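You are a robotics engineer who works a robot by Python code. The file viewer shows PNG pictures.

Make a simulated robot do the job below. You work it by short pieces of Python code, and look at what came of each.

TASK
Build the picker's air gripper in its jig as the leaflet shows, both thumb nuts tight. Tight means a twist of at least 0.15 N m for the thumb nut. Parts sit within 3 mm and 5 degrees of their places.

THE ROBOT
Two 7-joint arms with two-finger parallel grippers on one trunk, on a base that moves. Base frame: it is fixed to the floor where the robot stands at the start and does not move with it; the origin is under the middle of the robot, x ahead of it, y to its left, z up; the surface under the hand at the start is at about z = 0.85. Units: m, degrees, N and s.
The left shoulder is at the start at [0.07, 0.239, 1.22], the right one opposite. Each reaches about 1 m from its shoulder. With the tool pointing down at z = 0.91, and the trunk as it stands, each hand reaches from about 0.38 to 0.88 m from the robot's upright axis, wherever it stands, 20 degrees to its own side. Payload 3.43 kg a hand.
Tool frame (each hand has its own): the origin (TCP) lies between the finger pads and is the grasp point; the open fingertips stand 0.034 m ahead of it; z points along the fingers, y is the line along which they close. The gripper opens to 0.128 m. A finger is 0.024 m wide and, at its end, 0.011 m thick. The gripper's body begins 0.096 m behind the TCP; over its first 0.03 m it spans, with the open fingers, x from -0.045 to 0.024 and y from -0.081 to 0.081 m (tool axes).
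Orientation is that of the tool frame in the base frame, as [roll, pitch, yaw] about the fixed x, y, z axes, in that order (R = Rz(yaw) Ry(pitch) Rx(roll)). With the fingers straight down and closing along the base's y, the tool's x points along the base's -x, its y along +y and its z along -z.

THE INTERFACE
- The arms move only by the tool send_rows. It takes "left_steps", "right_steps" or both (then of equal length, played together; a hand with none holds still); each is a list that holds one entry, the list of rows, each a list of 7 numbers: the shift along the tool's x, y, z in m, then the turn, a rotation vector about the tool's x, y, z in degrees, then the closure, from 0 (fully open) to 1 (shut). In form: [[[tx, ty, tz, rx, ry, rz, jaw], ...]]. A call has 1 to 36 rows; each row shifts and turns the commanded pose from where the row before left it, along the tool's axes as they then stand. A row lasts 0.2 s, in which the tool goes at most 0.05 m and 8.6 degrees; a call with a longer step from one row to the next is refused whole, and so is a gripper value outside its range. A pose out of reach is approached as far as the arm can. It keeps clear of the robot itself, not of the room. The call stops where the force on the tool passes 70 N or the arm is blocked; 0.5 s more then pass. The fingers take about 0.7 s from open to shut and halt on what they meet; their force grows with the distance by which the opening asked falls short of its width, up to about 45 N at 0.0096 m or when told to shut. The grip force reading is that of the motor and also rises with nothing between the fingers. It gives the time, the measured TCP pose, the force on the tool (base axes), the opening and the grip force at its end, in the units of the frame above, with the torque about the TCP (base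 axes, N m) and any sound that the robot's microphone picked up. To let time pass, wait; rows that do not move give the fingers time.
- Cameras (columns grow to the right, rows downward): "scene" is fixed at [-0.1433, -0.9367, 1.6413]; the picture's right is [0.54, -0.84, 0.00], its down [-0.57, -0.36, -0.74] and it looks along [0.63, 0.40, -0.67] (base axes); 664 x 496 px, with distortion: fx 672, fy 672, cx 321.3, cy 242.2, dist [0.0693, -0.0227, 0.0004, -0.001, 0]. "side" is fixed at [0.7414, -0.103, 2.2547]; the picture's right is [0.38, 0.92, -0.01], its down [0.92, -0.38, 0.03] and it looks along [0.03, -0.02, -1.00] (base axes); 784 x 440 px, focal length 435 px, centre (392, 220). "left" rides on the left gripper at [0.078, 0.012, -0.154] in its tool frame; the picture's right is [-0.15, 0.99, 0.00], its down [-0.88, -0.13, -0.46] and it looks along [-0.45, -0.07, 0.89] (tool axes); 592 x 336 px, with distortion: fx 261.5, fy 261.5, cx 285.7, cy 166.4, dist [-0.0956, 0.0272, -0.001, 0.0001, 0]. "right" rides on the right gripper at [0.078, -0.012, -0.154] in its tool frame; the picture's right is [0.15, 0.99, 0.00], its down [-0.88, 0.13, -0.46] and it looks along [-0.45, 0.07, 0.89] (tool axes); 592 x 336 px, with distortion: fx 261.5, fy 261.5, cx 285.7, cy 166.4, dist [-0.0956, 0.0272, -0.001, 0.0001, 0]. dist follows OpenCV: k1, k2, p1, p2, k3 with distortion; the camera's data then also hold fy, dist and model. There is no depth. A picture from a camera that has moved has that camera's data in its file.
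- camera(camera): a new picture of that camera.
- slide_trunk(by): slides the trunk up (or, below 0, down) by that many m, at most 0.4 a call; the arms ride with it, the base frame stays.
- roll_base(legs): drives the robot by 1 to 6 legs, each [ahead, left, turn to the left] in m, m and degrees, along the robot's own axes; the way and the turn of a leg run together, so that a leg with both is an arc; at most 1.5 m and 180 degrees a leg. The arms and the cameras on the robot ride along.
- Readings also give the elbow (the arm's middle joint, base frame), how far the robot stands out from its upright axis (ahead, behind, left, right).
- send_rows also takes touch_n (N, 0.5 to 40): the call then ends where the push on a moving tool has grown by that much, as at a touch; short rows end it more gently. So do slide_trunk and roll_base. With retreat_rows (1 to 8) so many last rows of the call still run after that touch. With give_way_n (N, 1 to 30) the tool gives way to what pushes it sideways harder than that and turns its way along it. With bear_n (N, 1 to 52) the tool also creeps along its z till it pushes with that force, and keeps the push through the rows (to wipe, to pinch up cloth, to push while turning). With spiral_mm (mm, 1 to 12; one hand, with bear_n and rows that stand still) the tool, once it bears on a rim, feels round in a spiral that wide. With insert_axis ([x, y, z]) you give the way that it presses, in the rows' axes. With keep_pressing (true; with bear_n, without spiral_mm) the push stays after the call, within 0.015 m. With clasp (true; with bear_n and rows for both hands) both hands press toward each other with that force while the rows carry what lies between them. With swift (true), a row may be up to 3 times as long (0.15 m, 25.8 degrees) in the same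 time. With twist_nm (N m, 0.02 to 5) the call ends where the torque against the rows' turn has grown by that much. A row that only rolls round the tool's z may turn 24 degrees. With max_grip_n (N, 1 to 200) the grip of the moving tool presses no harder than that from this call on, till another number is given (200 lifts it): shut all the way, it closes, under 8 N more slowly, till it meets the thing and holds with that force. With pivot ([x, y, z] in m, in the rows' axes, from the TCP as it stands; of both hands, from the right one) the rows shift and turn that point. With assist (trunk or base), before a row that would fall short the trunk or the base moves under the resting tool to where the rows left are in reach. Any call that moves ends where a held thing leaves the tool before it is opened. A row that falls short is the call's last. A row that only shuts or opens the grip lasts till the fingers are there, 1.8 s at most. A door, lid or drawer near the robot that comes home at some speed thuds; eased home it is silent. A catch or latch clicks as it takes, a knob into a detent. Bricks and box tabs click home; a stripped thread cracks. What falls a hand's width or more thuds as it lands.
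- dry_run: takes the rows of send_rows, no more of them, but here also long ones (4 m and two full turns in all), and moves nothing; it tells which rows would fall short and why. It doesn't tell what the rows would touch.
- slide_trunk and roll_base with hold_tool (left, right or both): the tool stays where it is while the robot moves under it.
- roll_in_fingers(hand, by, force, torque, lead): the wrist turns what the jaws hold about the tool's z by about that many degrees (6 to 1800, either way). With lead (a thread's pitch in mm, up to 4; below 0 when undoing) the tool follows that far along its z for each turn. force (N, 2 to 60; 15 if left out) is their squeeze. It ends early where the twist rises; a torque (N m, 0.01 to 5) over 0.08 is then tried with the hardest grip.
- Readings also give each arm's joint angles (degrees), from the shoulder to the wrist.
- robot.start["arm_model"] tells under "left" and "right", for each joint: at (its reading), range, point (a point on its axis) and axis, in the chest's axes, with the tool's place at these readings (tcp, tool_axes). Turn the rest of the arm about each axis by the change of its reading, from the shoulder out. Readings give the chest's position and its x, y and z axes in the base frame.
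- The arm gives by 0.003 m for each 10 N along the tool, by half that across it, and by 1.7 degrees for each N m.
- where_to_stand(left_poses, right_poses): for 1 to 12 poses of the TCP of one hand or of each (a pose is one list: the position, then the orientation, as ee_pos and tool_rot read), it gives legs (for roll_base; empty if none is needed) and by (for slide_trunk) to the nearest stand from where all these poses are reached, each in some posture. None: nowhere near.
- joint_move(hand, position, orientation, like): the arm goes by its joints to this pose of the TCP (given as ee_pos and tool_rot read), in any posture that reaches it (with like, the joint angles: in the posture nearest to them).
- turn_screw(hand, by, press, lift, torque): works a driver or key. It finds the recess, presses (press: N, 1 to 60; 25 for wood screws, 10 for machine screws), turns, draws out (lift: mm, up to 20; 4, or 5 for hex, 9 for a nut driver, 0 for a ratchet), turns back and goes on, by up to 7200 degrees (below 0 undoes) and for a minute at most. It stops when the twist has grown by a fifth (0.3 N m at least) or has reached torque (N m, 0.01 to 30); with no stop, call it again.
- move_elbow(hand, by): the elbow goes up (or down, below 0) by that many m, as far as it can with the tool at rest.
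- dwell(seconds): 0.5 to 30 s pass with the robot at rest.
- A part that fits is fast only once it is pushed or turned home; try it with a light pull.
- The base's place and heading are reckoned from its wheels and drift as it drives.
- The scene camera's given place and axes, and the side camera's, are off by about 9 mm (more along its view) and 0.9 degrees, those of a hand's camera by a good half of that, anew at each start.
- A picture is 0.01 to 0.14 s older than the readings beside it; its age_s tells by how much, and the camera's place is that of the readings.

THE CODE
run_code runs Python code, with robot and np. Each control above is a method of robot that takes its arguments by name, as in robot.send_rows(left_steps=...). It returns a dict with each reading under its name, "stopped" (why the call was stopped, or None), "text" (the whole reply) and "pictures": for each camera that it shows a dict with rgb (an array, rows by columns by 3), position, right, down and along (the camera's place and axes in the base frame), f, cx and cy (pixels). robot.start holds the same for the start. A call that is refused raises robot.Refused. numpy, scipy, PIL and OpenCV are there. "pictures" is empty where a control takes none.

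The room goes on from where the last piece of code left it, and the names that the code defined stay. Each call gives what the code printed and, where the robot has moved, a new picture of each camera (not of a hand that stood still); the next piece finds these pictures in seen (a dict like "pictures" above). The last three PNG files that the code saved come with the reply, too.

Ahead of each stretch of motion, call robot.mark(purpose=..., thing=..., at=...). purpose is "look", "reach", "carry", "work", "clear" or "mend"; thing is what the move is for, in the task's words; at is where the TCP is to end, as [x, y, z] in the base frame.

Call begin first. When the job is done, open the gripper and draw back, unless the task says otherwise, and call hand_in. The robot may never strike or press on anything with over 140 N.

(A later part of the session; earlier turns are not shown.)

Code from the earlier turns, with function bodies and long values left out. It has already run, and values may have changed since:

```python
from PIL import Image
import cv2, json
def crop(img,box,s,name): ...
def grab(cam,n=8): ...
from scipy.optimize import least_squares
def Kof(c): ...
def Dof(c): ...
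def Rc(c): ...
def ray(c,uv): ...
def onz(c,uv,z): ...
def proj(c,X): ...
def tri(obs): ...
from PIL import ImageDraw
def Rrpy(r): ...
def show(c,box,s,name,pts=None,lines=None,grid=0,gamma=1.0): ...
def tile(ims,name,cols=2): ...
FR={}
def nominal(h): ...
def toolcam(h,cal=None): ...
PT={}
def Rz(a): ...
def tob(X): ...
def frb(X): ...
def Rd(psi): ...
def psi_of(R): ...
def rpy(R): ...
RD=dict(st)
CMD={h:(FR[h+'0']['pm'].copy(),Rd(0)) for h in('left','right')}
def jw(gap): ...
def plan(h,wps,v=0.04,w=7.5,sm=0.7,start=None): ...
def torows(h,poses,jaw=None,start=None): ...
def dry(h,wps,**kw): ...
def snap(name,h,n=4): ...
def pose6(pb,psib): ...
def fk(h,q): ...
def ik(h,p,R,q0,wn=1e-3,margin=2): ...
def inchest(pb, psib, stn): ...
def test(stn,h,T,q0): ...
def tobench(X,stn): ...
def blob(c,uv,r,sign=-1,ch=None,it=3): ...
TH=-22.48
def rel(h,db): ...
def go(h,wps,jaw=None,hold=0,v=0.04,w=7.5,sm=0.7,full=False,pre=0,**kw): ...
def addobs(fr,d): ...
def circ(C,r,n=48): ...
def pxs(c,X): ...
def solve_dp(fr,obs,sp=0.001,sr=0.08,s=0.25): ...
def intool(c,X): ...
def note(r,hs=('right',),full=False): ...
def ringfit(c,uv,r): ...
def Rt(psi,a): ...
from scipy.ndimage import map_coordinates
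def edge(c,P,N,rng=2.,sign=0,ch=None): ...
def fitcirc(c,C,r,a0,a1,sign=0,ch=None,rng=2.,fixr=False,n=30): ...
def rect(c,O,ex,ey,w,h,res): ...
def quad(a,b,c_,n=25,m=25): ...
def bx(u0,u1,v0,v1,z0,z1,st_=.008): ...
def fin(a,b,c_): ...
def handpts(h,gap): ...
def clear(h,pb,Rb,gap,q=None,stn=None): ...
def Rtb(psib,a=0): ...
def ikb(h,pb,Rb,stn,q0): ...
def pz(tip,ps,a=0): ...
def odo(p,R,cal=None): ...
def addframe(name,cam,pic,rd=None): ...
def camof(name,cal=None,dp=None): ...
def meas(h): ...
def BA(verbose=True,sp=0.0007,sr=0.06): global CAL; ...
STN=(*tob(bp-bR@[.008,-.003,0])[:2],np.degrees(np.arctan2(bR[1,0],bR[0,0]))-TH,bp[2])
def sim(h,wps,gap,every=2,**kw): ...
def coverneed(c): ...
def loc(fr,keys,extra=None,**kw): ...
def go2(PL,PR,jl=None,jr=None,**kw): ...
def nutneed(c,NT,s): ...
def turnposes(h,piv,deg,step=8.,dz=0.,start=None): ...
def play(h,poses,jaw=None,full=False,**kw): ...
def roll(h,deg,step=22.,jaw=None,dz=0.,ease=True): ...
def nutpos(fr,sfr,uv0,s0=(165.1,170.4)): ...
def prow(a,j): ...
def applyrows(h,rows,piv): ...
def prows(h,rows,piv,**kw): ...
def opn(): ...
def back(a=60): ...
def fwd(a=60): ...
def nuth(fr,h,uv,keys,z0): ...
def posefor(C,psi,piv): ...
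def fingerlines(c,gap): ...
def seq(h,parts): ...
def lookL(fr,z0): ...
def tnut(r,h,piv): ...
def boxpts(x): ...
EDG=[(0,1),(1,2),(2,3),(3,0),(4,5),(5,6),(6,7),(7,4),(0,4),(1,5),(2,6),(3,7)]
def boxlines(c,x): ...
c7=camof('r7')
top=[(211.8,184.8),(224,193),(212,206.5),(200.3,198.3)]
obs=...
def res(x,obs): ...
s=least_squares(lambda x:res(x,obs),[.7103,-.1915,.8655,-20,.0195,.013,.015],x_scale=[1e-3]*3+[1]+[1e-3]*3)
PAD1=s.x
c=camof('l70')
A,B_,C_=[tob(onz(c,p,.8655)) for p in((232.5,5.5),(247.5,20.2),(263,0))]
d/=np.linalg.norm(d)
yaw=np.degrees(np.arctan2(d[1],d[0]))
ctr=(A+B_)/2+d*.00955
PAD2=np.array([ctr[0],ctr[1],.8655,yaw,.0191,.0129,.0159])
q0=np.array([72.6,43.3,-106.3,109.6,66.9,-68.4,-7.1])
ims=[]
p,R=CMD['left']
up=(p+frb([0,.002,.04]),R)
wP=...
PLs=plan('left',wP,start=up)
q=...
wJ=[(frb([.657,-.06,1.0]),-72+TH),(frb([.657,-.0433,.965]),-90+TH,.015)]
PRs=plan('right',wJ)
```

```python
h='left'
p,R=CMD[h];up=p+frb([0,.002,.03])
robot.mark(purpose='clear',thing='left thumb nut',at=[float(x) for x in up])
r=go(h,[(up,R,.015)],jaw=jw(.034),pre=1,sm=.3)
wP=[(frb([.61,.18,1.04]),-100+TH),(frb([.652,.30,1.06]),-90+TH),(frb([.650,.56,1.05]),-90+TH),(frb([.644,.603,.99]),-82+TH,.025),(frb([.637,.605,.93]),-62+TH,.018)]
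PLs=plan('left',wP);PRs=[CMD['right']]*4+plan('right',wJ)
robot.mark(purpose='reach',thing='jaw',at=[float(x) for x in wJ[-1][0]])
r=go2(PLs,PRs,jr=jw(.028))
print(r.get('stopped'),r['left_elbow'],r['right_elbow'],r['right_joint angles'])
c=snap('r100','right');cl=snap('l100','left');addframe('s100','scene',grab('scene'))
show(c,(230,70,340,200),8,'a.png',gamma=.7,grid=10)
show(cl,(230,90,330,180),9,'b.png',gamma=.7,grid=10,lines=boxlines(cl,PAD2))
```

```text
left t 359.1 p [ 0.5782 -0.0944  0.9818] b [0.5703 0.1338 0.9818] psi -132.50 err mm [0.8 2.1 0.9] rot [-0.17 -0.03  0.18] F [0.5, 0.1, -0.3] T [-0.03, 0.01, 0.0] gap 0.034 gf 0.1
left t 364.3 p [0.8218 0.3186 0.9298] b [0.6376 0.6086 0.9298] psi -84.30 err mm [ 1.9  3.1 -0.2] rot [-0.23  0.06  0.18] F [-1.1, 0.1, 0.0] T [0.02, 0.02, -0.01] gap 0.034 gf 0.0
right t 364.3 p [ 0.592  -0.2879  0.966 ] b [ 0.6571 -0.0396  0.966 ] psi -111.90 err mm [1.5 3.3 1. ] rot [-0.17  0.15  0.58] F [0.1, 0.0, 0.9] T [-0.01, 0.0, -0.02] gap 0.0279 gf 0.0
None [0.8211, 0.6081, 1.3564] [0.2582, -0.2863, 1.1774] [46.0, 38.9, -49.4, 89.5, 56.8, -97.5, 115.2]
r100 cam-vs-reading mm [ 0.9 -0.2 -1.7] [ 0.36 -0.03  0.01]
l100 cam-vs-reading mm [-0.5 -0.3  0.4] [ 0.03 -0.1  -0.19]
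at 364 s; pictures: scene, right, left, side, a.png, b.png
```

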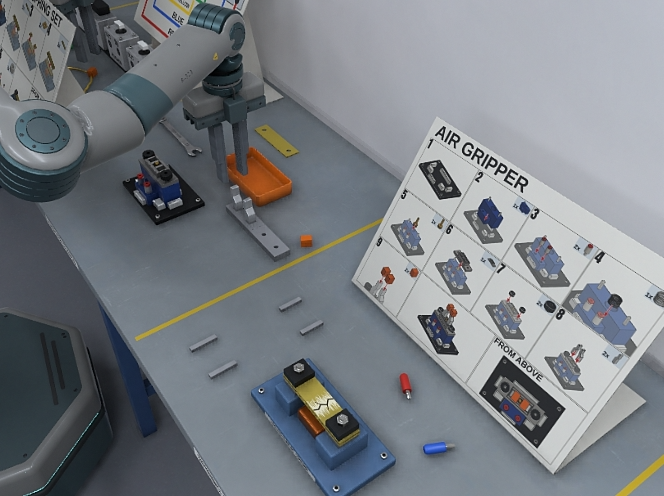

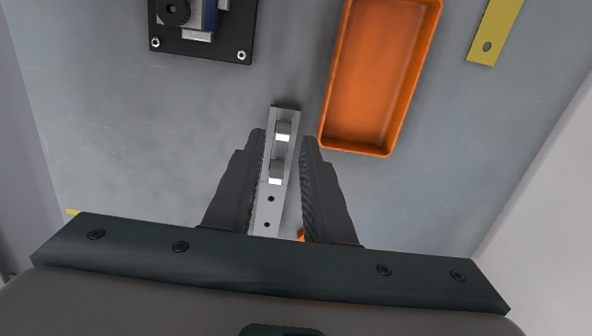

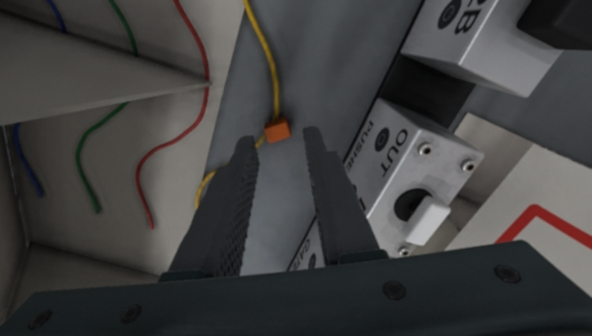

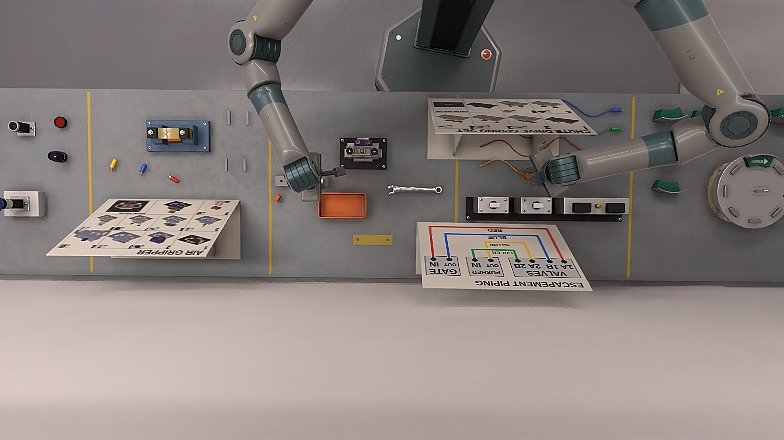

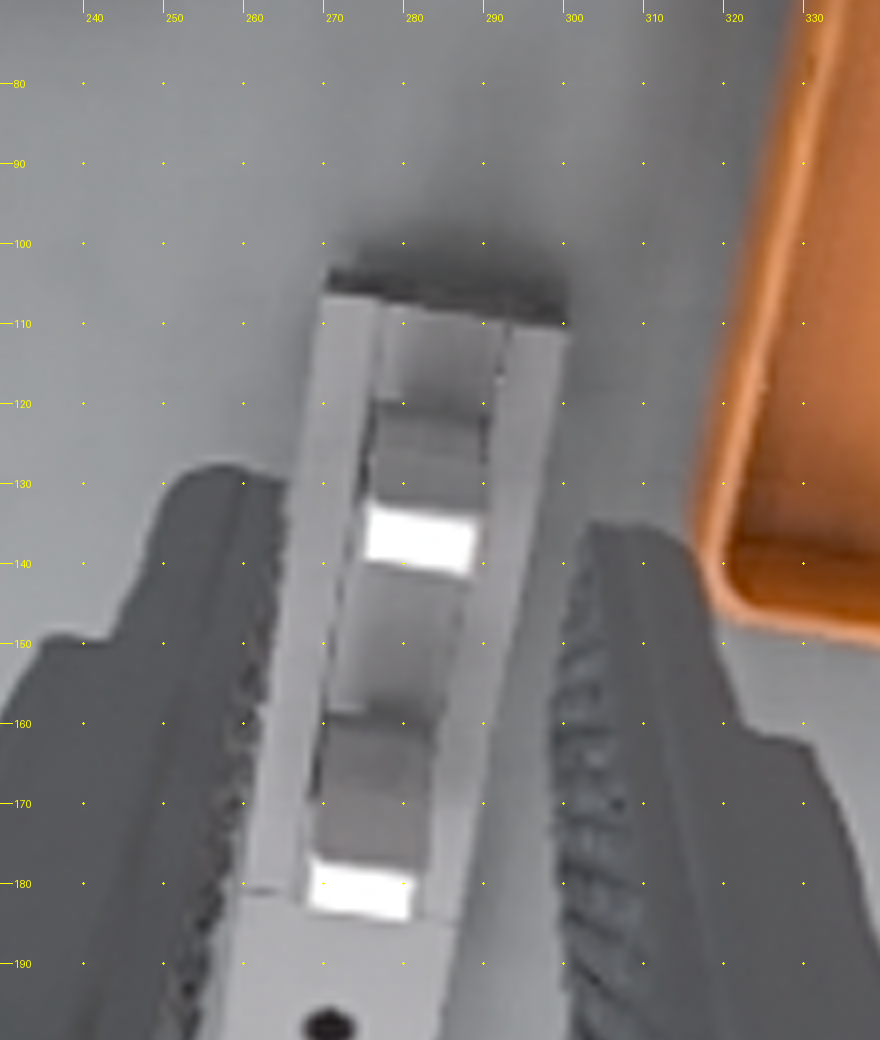

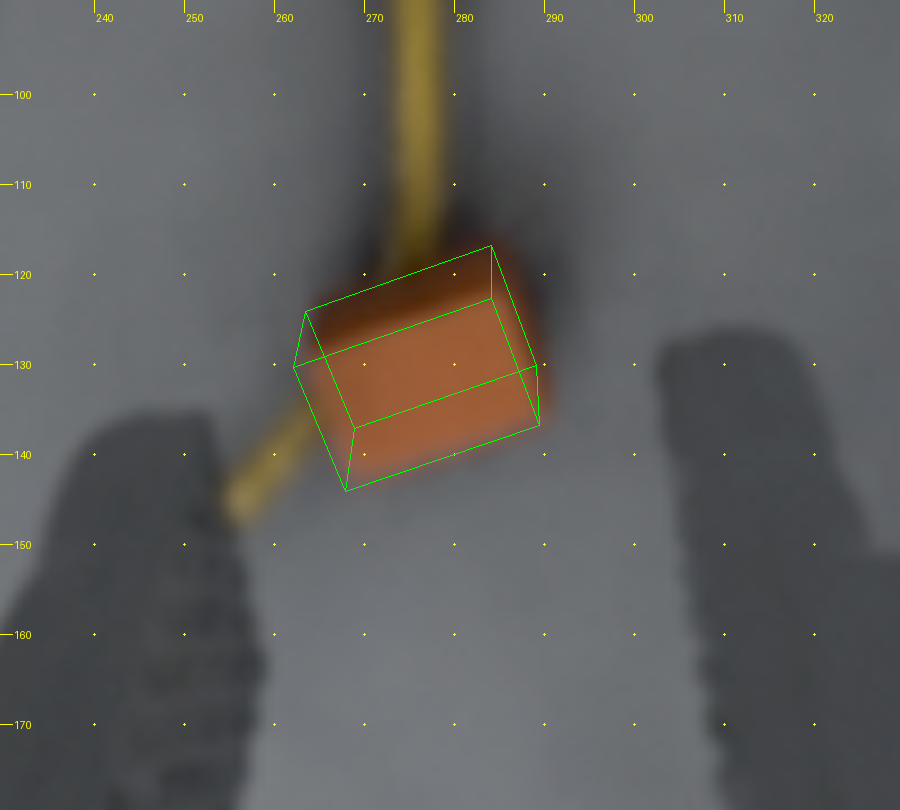

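```python
c=loc('r100',['jFR','jBR'])
c9=camof('r79');c8=camof('l88');c4=camof('r74')
T2=[(c,np.mean([(275.4,132.5),(289.2,134.4),(288.3,141.8),(275,139.6)],0)),(c9,np.mean([(378,127.2),(384.3,128.6),(381,139.6),(374.5,138.5)],0)),(c8,np.mean([(94.8,202),(102,202),(105.3,213.8),(98,213.5)],0)),(c4,np.mean([(365.6,216.5),(379.3,216.5),(377.6,222.7),(365.3,222.9)],0))]
X2,e=tri(T2);print('tip2',tob(X2),np.round(e,4))
T1=[(c,np.mean([(268.7,176.7),(281.5,178.5),(280.8,184.7),(268.2,183)],0)),(c9,np.mean([(338.5,120.7),(344.6,121.6),(342.3,133.5),(336.2,132.6)],0)),(c8,np.mean([(48.7,197),(56,196.8),(60.2,208.3),(52.7,208.2)],0))]
X1,e=tri(T1);print('tip1',tob(X1),np.round(e,4))
for p_ in((275.4,132.5),(289.2,134.4),(288.3,141.8),(275,139.6)): print(' corner',tob(onz(c,p_,X2[2])))
print('rack corner',tob(tri([(c,(270.2,106.2)),(c9,(382.3,109.8)),(c4,(348.5,185))])[0]))
zr=.861
print('pocket2',[tob(onz(c,p_,zr)) for p_ in((276.2,119.3),(290.8,121.3))],[tob(onz(c9,p_,zr)) for p_ in((359.8,113.3),(370.8,115.2),(356.6,126))],[tob(onz(c8,p_,zr)) for p_ in((111.3,175.5),(124.5,177))])
print('tip2 in tool',intool(c,X2),tob(c['tp']))
best=[]
for fr in FR:
    if fr[0]=='r' and fr!='right0':
        cc=camof(fr);d=(X2-cc['position'])@cc['along']
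        if d>.05:
            uv=proj(cc,X2-[0,0,.02])[0]
            if 25<uv[0]<570 and 20<uv[1]<225: best.append((d,fr,uv,tob(cc['position'])))
best.sort(key=lambda t:t[0])
for b in best[:14]: print(round(b[0],3),b[1],np.round(b[2]),b[3])
```

```text
r100 dp [0.08 0.19 0.14] [ 0.    0.   -0.01] res {'jFR': [0.02, 0.06], 'jBR': [-0.02, -0.06]}
  tcp b [ 0.6575 -0.0393  0.9653] minus CMD [0.5 4.  0.3] psi -111.91
tip2 [ 0.6572 -0.0411  0.9061] [0.0002 0.0003 0.0005 0.0002]
tip1 [ 0.657  -0.0857  0.9063] [0.0001 0.     0.0001]
 corner [ 0.6507 -0.038   0.9061]
 corner [ 0.6628 -0.0377  0.9061]
 corner [ 0.6631 -0.0447  0.9061]
 corner [ 0.6513 -0.0446  0.9061]
rack corner [ 0.6411 -0.0276  0.8601]
pocket2 [array([ 0.6497, -0.0398,  0.861 ]), array([ 0.6649, -0.0394,  0.861 ])] [array([ 0.649 , -0.0543,  0.861 ]), array([ 0.649, -0.04 ,  0.861]), array([ 0.6655, -0.0538,  0.861 ])] [array([ 0.6495, -0.0542,  0.861 ]), array([ 0.6496, -0.0395,  0.861 ])]
tip2 in tool [-0.0017 -0.0003  0.0592] [ 0.6575 -0.0393  0.9653]
0.175 r75 [182.  23.] [ 0.5763 -0.0428  1.107 ]
0.178 r6 [406. 180.] [ 0.575  -0.1463  1.0565]
0.178 r7 [406. 177.] [ 0.5768 -0.1459  1.058 ]
0.179 r14 [452. 185.] [ 0.5768 -0.1837  1.0563]
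0.179 r13 [451. 186.] [ 0.5755 -0.1837  1.0564]
0.181 r47 [168.  33.] [ 0.5626 -0.0358  1.1113]
0.182 r48 [170.  31.] [ 0.5626 -0.0348  1.1124]
0.182 r70 [170.  31.] [ 0.5626 -0.0348  1.1124]
0.184 r71 [172.  27.] [ 0.5633 -0.0339  1.1158]
0.19 r46 [401.  45.] [0.647  0.0527 1.1174]
0.194 r78 [149.  81.] [ 0.5369 -0.0372  1.1073]
0.198 r76 [146.  90.] [ 0.5305 -0.0346  1.1071]
0.215 r4 [136. 218.] [0.4903 0.075  1.0717]
0.216 r5 [138. 218.] [0.4903 0.0731 1.0722]
at 364 s; pictures: none, as the robot has not moved
```

```python
def jawpts(u,v,z,sg=1,off=.006,wf=.012,H=.054,w=.013):
    # profile in (dv,dz) from the tip's top centre; sg=+1: foot toward -v
    prof=[(.0035,0),(-.0035,0),(-.0035,-.016),(-off-wf/2,-.032),(-off-wf/2,-H),(-off+wf/2,-H),(-off+wf/2,-.032),(.0035,-.016)]
    return [np.array([frb([u+s*w/2,v+sg*a,z+b]) for a,b in prof+prof[:1]]) for s in(-1,1)]
ims=[]
for fr in('r7','r13','r46','r78','r76','r4'):
    cc=camof(fr);x,y=proj(cc,X2-[0,0,.02])[0].astype(int)
    ims.append(show(cc,(x-32,y-32,x+32,y+32),9,None,gamma=.8,lines=[proj(cc,L) for L in jawpts(.6572,-.0411,.9062)]))
tile(ims,'a.png',3)
ims=[]
for fr in('r7','r46','r76'):
    cc=camof(fr);x,y=proj(cc,X2-[0,0,.02])[0].astype(int)
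    ims.append(show(cc,(x-32,y-32,x+32,y+32),9,None,gamma=.8,grid=10))
tile(ims,'b.png',3)
```

```text
at 364 s; pictures: a.png, b.png
```

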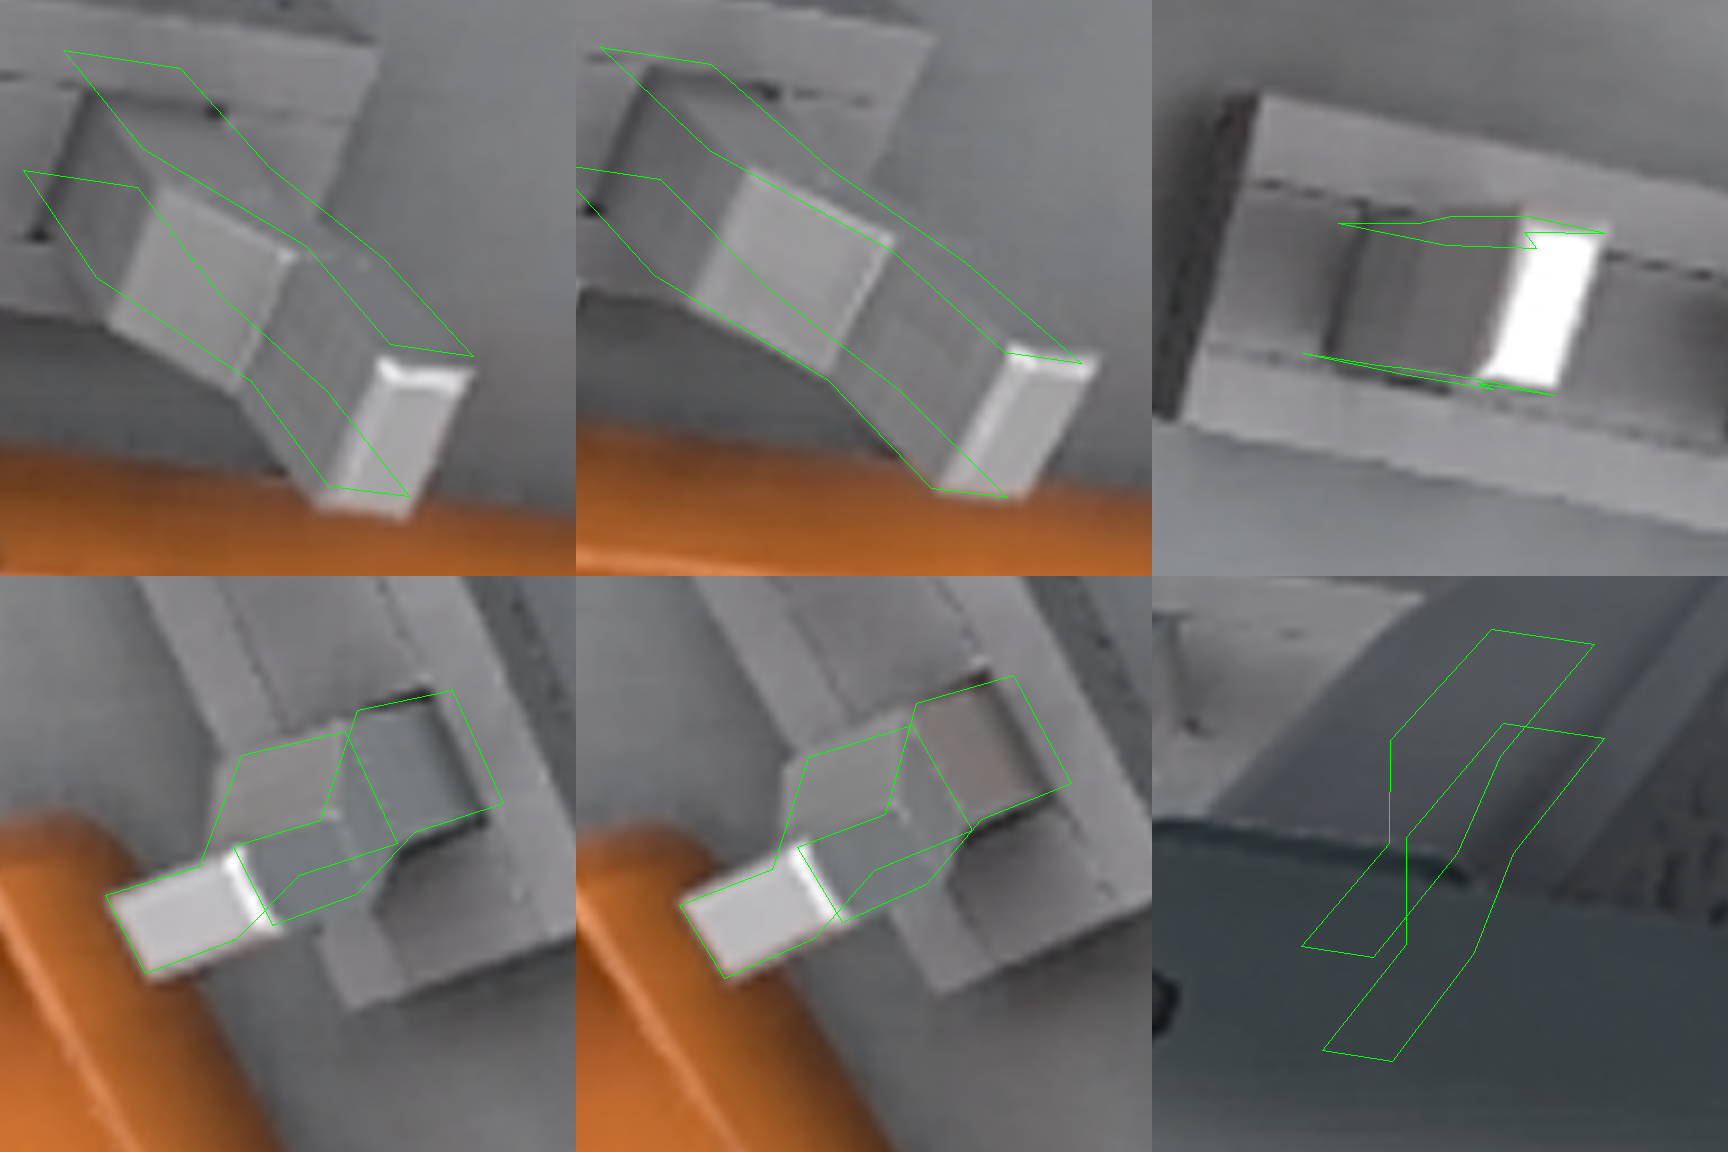

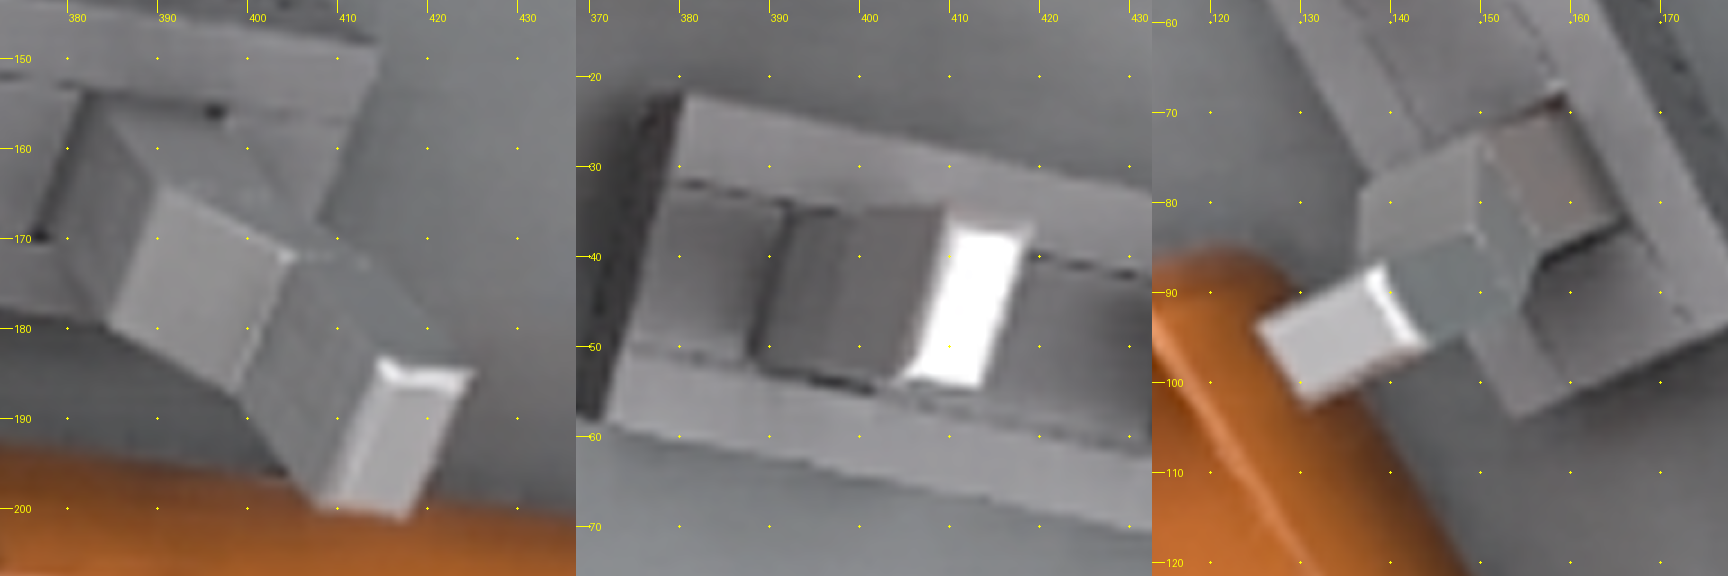

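```python
h='right'
tgt=rel(h,[-.0003,-.003,.9118-.9653])
Rn=Rd(psi_of(CMD[h][1])-.3)
robot.mark(purpose='reach',thing='jaw',at=[float(x) for x in tgt])
r=go(h,[(tgt+[0,0,.03],Rn,.012),(tgt,Rn,.009)],sm=.5)
c=snap('r101','right')
try: c=loc('r101',['jFR','jBR'])
except Exception as e: print(e)
show(c,(245,110,320,215),9,'a.png',gamma=.7,grid=10,lines=[proj(c,L) for L in jawpts(.6572,-.0411,.9062)])
print(intool(c,X2))
```

```text
right t 366.1 p [ 0.5916 -0.2924  0.9121] b [ 0.6585 -0.044   0.9121] psi -112.40 err mm [2.5 1.5 0.6] rot [ 0.34 -0.18  0.38] F [0.3, -0.2, -0.5] T [-0.01, 0.0, 0.01] gap 0.0279 gf 0.1
r101 cam-vs-reading mm [-1.2 -1.6 -0.6] [ 0.1  -0.02 -0.05]
r101 dp [-0.05  0.57  0.63] [ 0.01  0.01 -0.01] res {'jFR': [0.07, 0.04], 'jBR': [-0.05, -0.03]}
  tcp b [ 0.6579 -0.0444  0.9124] minus CMD [1.2 1.9 0.9] psi -112.44
[ 0.0033 -0.0008  0.0063]
at 366 s; pictures: scene, right, side, a.png
```

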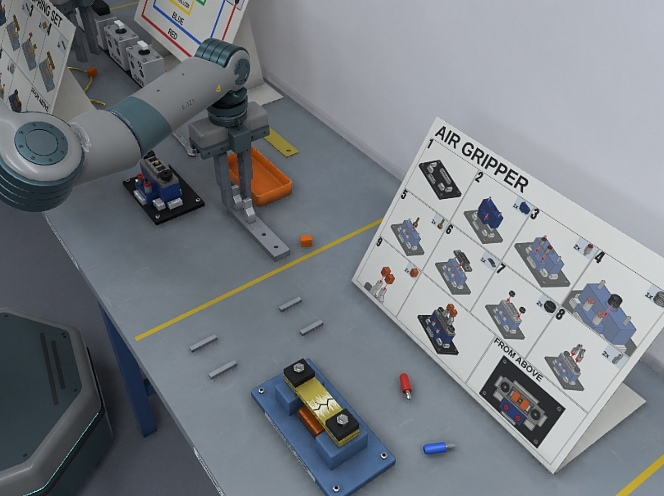

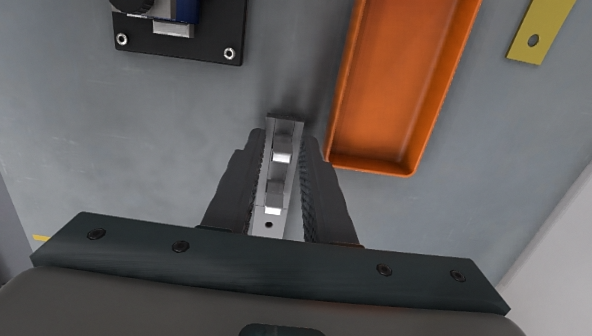

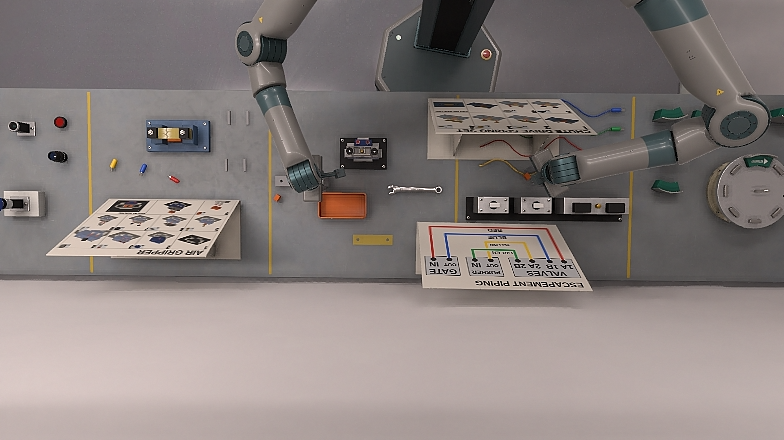

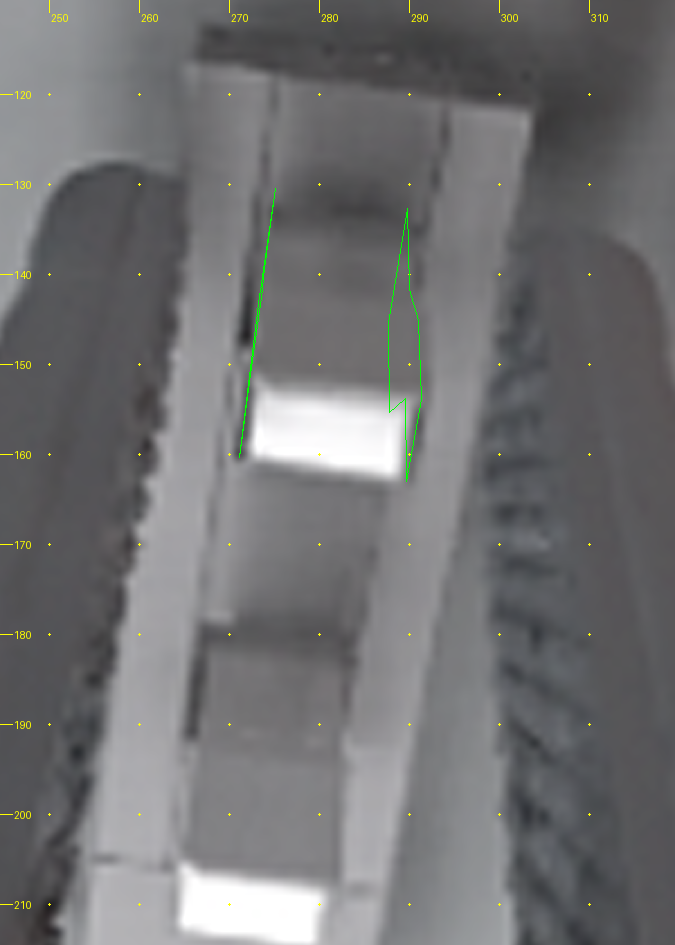

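```python
h='right'
p,R=CMD[h]
JJ=jw(.0065)
q=p+frb([-.0006,0,0])
r=play(h,[(q,R),(q,R)],jaw=[(1,JJ)])
c=snap('r102','right');c=loc('r102',['jFR','jBR'])
if .010<r['right_finger_gap']<.016:
    wK=[(q+[0,0,.018],R,.006),(q+[0,0,.06],Rd(-70+TH),.025),(frb([.63,.0,1.015]),-10+TH),(frb([.5675,.0973,1.012]),78+TH),(frb([.5675,.0973,1.0]),90+TH,.008)]
    robot.mark(purpose='carry',thing='jaw',at=[float(x) for x in wK[-1][0]])
    r=go(h,wK,sm=.6);print(r.get('stopped'),r['right_joint angles'],r['right_elbow'])
    c=snap('r103','right');addframe('s103','scene',grab('scene'))
    tile([show(camof('r102'),(245,110,320,200),9,None,gamma=.7,grid=10),show(c,(245,110,320,200),9,None,gamma=.7,grid=10)],'a.png',2)
    show(c,(210,10,360,200),5,'b.png',gamma=.7,grid=10,pts=[proj(c,PT[k])[0] for k in('jFR','jFL','jBR','jBL','fR','fL')])
    show(camof('s103'),(125,105,195,190),11,'c.png',gamma=.7,grid=10)
```

```text
right t 367.1 p [ 0.5897 -0.2924  0.9111] b [ 0.6567 -0.0446  0.9111] psi -112.40 err mm [ 1.2  1.3 -0.4] rot [ 0.38 -0.08  0.38] F [1.4, -0.3, 0.7] T [0.01, 0.03, 0.0] gap 0.0133 gf 27.4
r102 cam-vs-reading mm [-0.4 -1.1  0.1] [ 0.02  0.05 -0.09]
r102 dp [0.56 0.48 0.45] [ 0.01  0.   -0.01] res {'jFR': [0.06, 0.03], 'jBR': [-0.08, -0.01]}
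  tcp b [ 0.6571 -0.0446  0.9117] minus CMD [1.  1.7 0.2] psi -112.46
right t 373.3 p [ 0.5606 -0.1254  1.0017] b [0.5659 0.0985 1.0017] psi 67.90 err mm [-1.   1.7  1.7] rot [0.14 0.13 0.38] F [0.1, 0.5, 0.4] T [0.0, 0.0, -0.03] gap 0.0133 gf 27.8
None [58.0, 41.5, -74.8, 115.0, 65.9, -93.5, -31.3] [0.2781, -0.306, 1.2325]
r103 cam-vs-reading mm [ 1.  -0.9 -2.2] [ 0.04 -0.06  0.06]
at 373 s; pictures: scene, right, side, a.png, b.png, c.png
```

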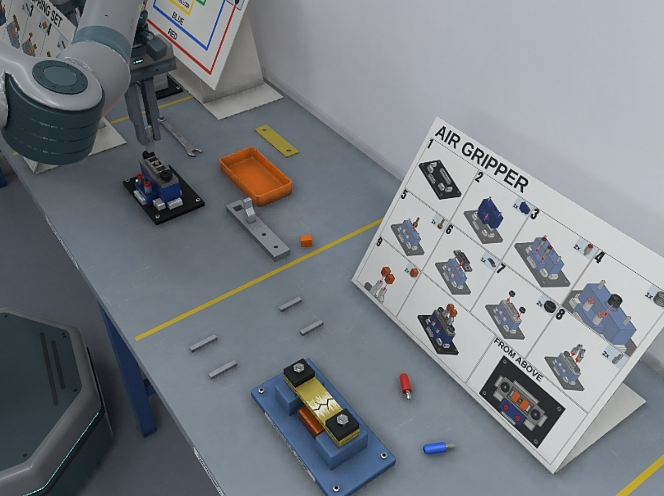

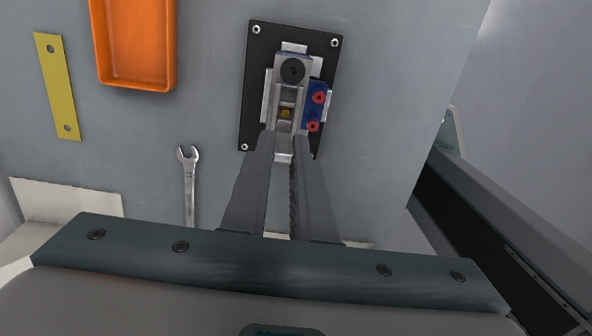

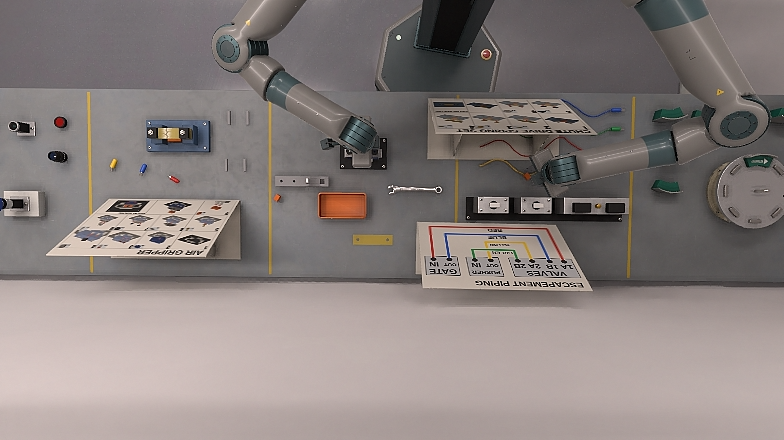

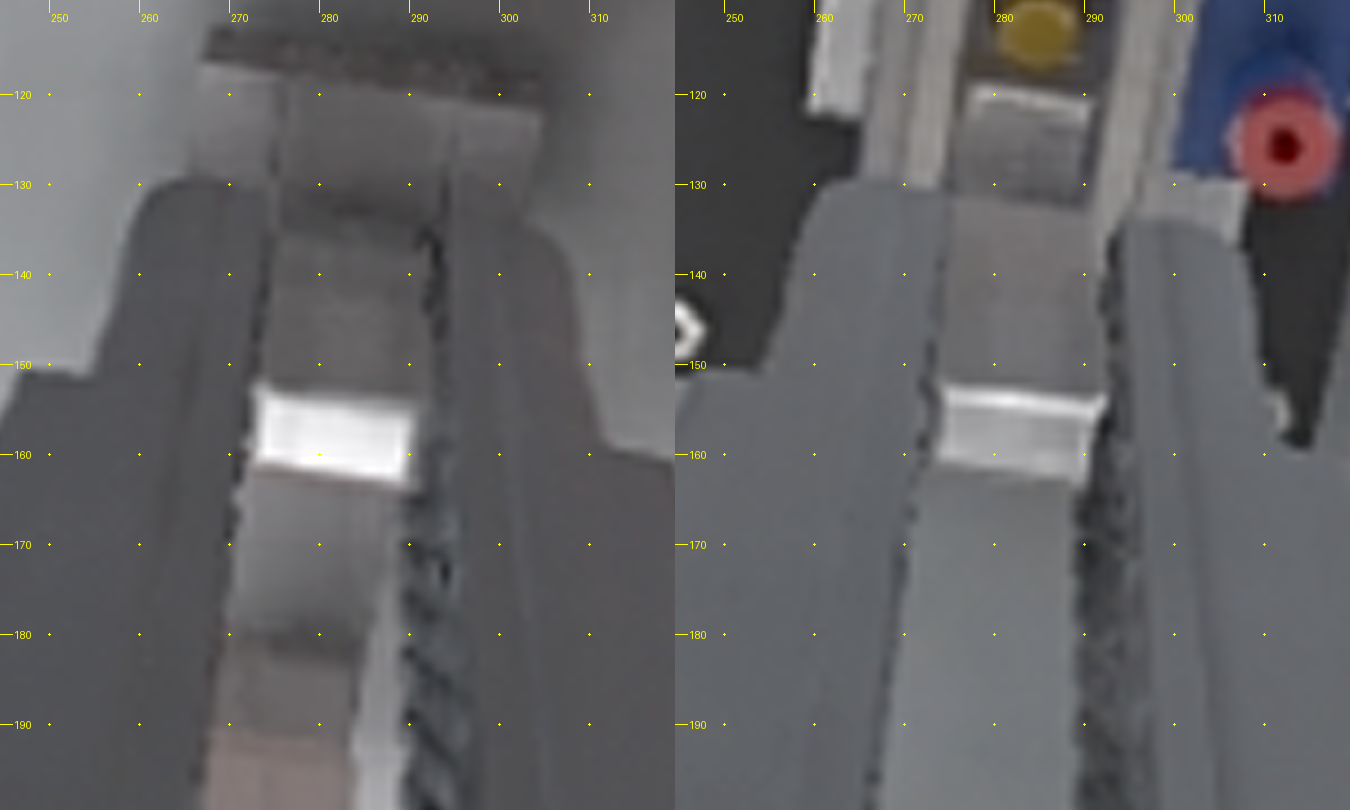

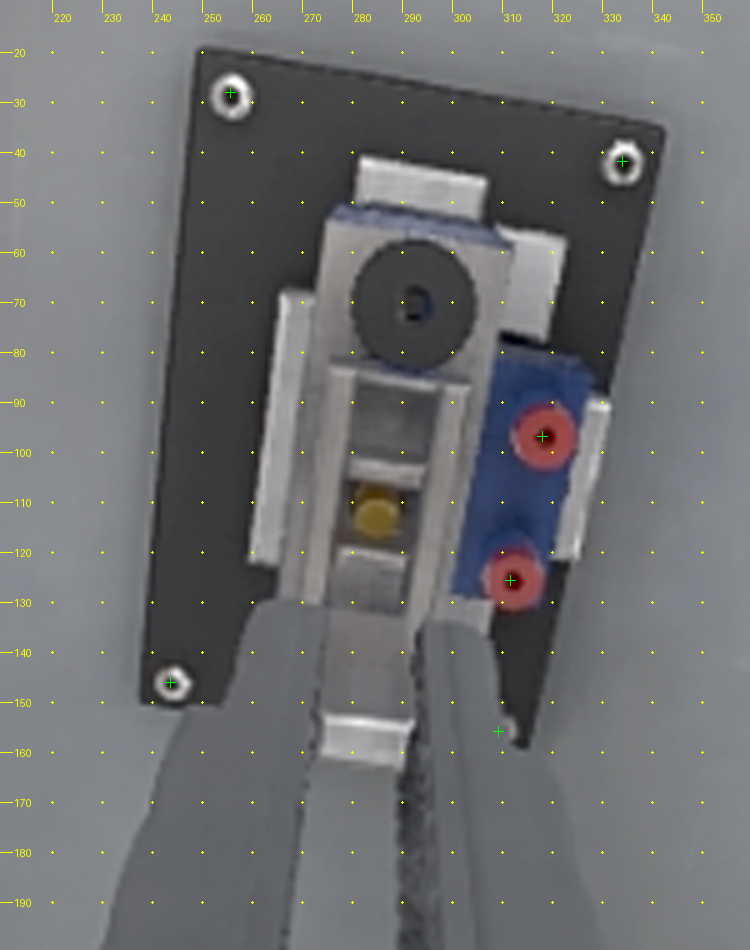

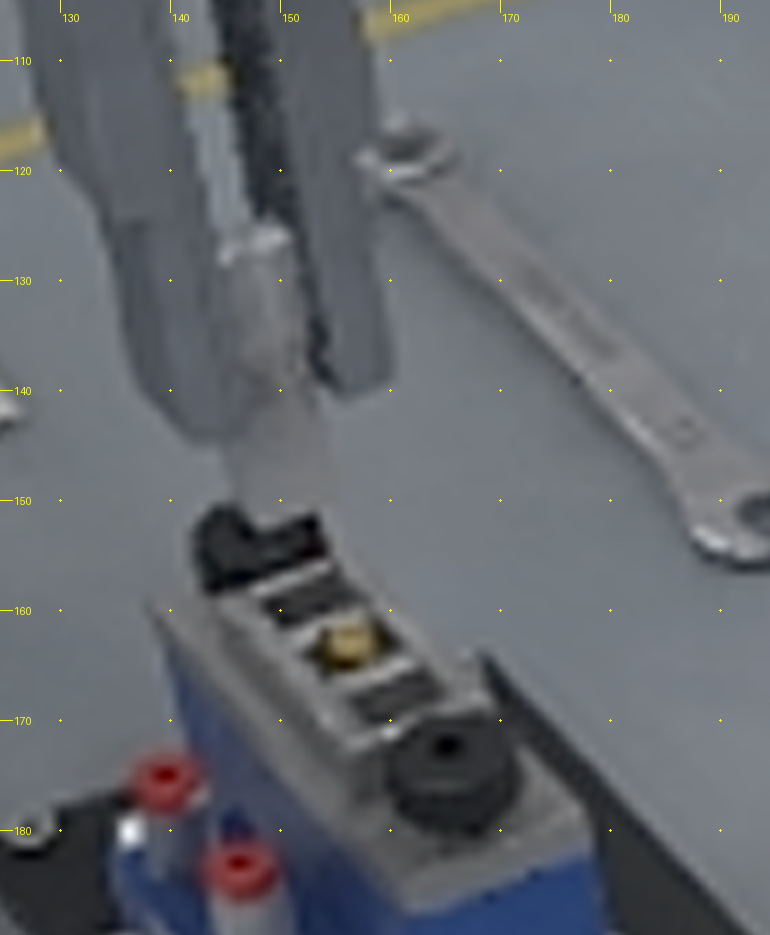

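```python
c=loc('r103',['jFR','jBR','jBL']);cs=camof('s103')
for a,b in(((290.3,132.5),(148,152.8)),((274.3,130.7),(153.7,151))):
    X,e=tri([(c,a),(cs,b)]);print('foot corner',tob(X),np.round(e,4),intool(c,X))
X,e=tri([(c,(281.8,157.3)),(cs,(147.7,126.6))]);print('tip',tob(X),np.round(e,4),intool(c,X))
def prof(c,A,B,z,n=200,w=.003,ch=None):
    # mean brightness along a bench line A->B on plane z, averaged across +-w
    A=np.array(A);B=np.array(B);d=(B-A)/np.linalg.norm(B-A);nn=np.array([-d[1],d[0]]);t=np.linspace(0,1,n)
    g=c['rgb'].astype(float);g=g.mean(2) if ch is None else g@np.array(ch,float);V=[]
    for s in np.linspace(-w,w,7):
        P=proj(c,np.array([frb([*(A+(B-A)*x+nn*s),z]) for x in t]));V.append(map_coordinates(g,[P[:,1],P[:,0]],order=3,mode='nearest'))
    return A+np.outer(t,B-A),np.mean(V,0)
def rect(c,u0,u1,v0,v1,z,s=12,gamma=.8,marks=()):
    us=np.arange(u0,u1,1e-3/s);vs=np.arange(v0,v1,1e-3/s);U,V=np.meshgrid(us,vs,indexing='ij')
    X=np.c_[U.ravel(),V.ravel(),np.full(U.size,z)]@Rz(TH).T+frb([0,0,0]);P=proj(c,X).astype(np.float32)
    im=cv2.remap(c['rgb'],P[:,0].reshape(U.shape),P[:,1].reshape(U.shape),cv2.INTER_CUBIC);im=Image.fromarray((255*(im/255.)**gamma).astype(np.uint8));d=ImageDraw.Draw(im)
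    for v in np.arange(np.ceil(v0*200)/200,v1,.005):
        x=(v-v0)*1e3*s;d.line([(x,0),(x,8)],fill=(255,255,0));d.text((x+2,8),'%.0f'%(v*1e3),fill=(255,255,0))
        for u in np.arange(np.ceil(u0*200)/200,u1,.005): y=(u-u0)*1e3*s;d.ellipse([x-1,y-1,x+1,y+1],fill=(255,255,0))
    for u in np.arange(np.ceil(u0*200)/200,u1,.005): y=(u-u0)*1e3*s;d.text((2,y-5),'%.0f'%(u*1e3),fill=(255,255,0))
    for L in marks: d.line([((v-v0)*1e3*s,(u-u0)*1e3*s) for u,v in L],fill=(0,255,0))
    return im
tile([rect(camof(f),.548,.588,.03,.135,.922,s=12) for f in('r72','r74','r103')],'a.png',1)
```

```text
r103 dp [-0.02 -0.57 -0.13] [-0.   -0.01  0.  ] res {'jFR': [0.21, -0.0], 'jBR': [-0.18, 0.15], 'jBL': [-0.02, -0.13]}
  tcp b [0.5668 0.0978 1.0004] minus CMD [-0.7  0.5  0.4] psi 67.93
foot corner [0.5602 0.0944 0.9418] [0.0005 0.0005] [0.0034 0.0064 0.0586]
foot corner [0.5731 0.0962 0.9397] [0.0016 0.0016] [ 0.0017 -0.0065  0.0607]
tip [0.5679 0.0935 0.9952] [0.001 0.001] [ 0.0043 -0.0012  0.0052]
at 373 s; pictures: a.png
```

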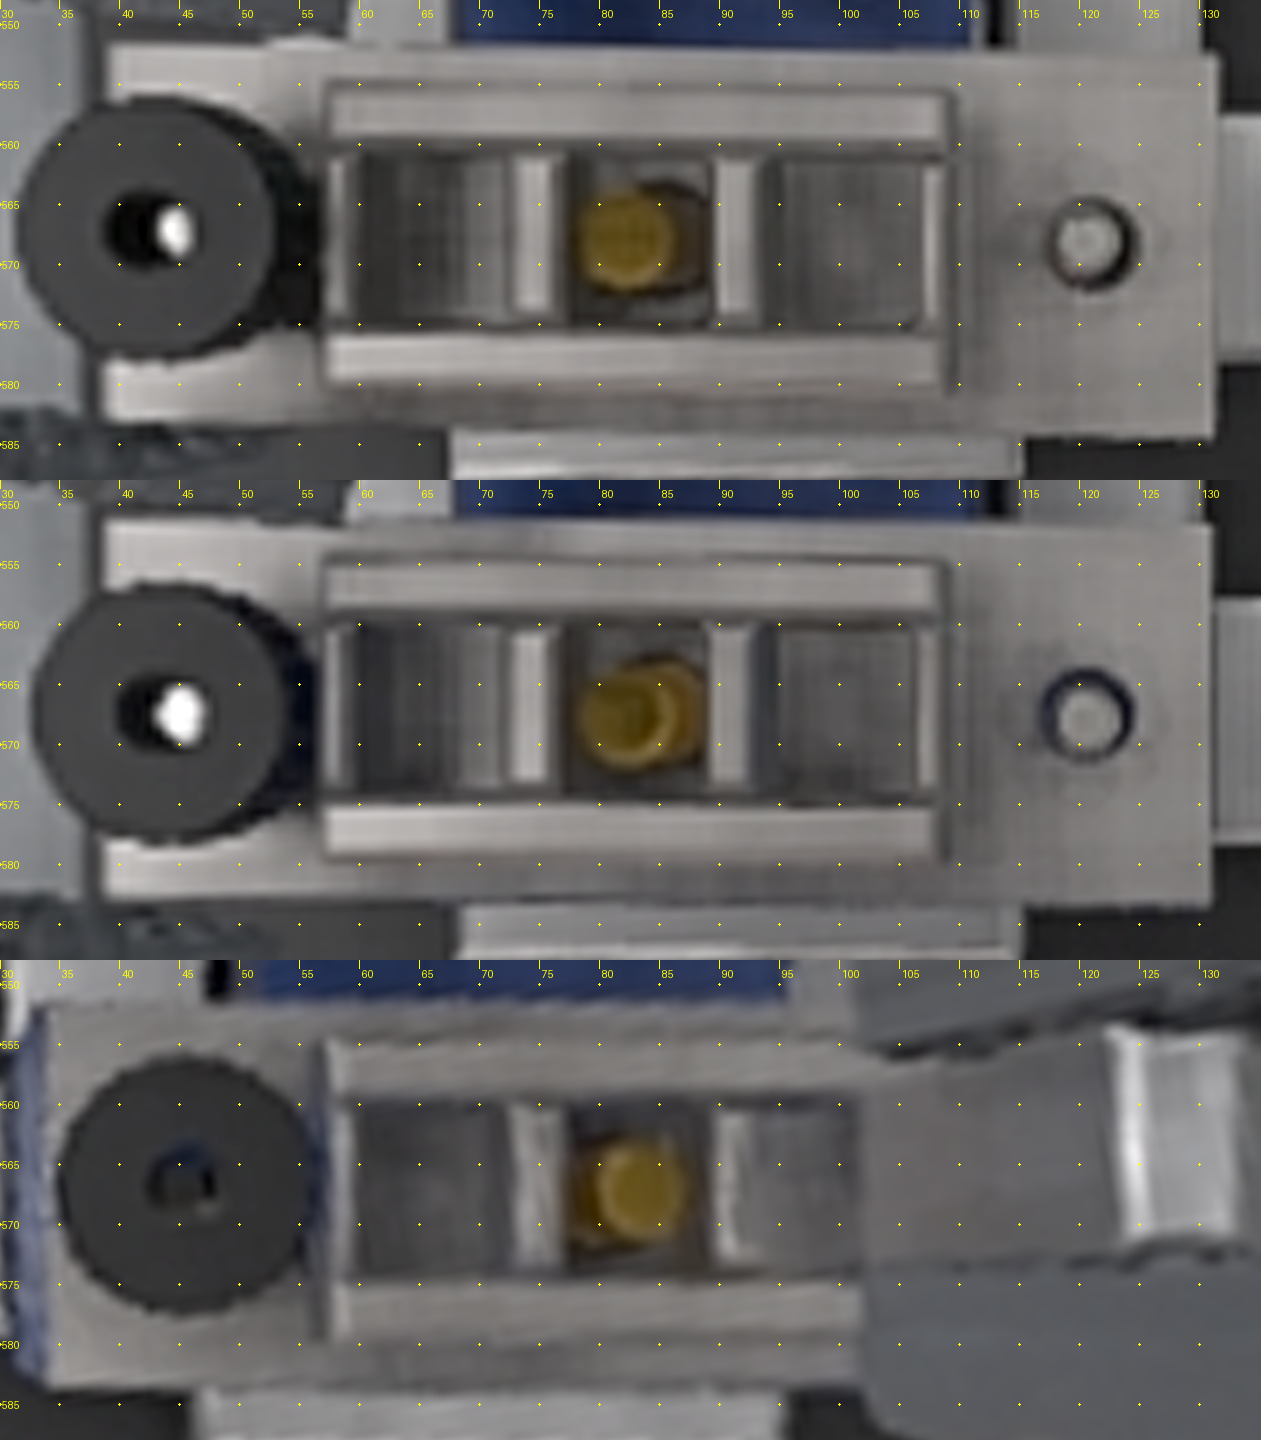

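```python
h='right'
PK={'L':frb([.5671,.1000,.922]),'R':frb([.5670,.0661,.922])}
FT=np.array([-.0024,0,.0597])
def footneed(c,FT,s): return tob(PK[s]-(c['tp']+c['tR']@FT))
need=footneed(c,FT,'L');print(need)
tgt=rel(h,[need[0],need[1],need[2]+.003]);Rn=Rd(psi_of(CMD[h][1])-.3)
robot.mark(purpose='carry',thing='jaw',at=[float(x) for x in tgt-[0,0,.014]])
r=go(h,[(tgt,Rn,.006)],sm=.5)
c=snap('r104','right');c=loc('r104',['jFR','jBR','jBL'])
print('need',footneed(c,FT,'L'),c['tR'][:,2])
rect(c,.548,.588,.03,.135,.922,s=12).save('a.png')
```

```text
[ 0.0005 -0.0003 -0.0187]
right t 374.6 p [ 0.5637 -0.1267  0.9857] b [0.5693 0.0984 0.9857] psi 67.80 err mm [1.7 0.8 1.4] rot [0.14 0.12 0.58] F [0.2, 0.0, -0.4] T [-0.02, 0.01, 0.0] gap 0.0133 gf 26.8
r104 cam-vs-reading mm [-0.8 -0.  -0.8] [ 0.09 -0.05 -0.07]
r104 dp [-0.88 -0.77 -0.72] [-0.    0.    0.04] res {'jFR': [0.28, 0.04], 'jBR': [-0.1, 0.12], 'jBL': [-0.23, -0.11]}
  tcp b [0.5684 0.0972 0.9846] minus CMD [0.4 0.2 0.3] psi 67.80
need [-0.0011  0.0002 -0.0029] [-0.0018  0.0032 -1.    ]
at 375 s; pictures: scene, right, side, a.png
```

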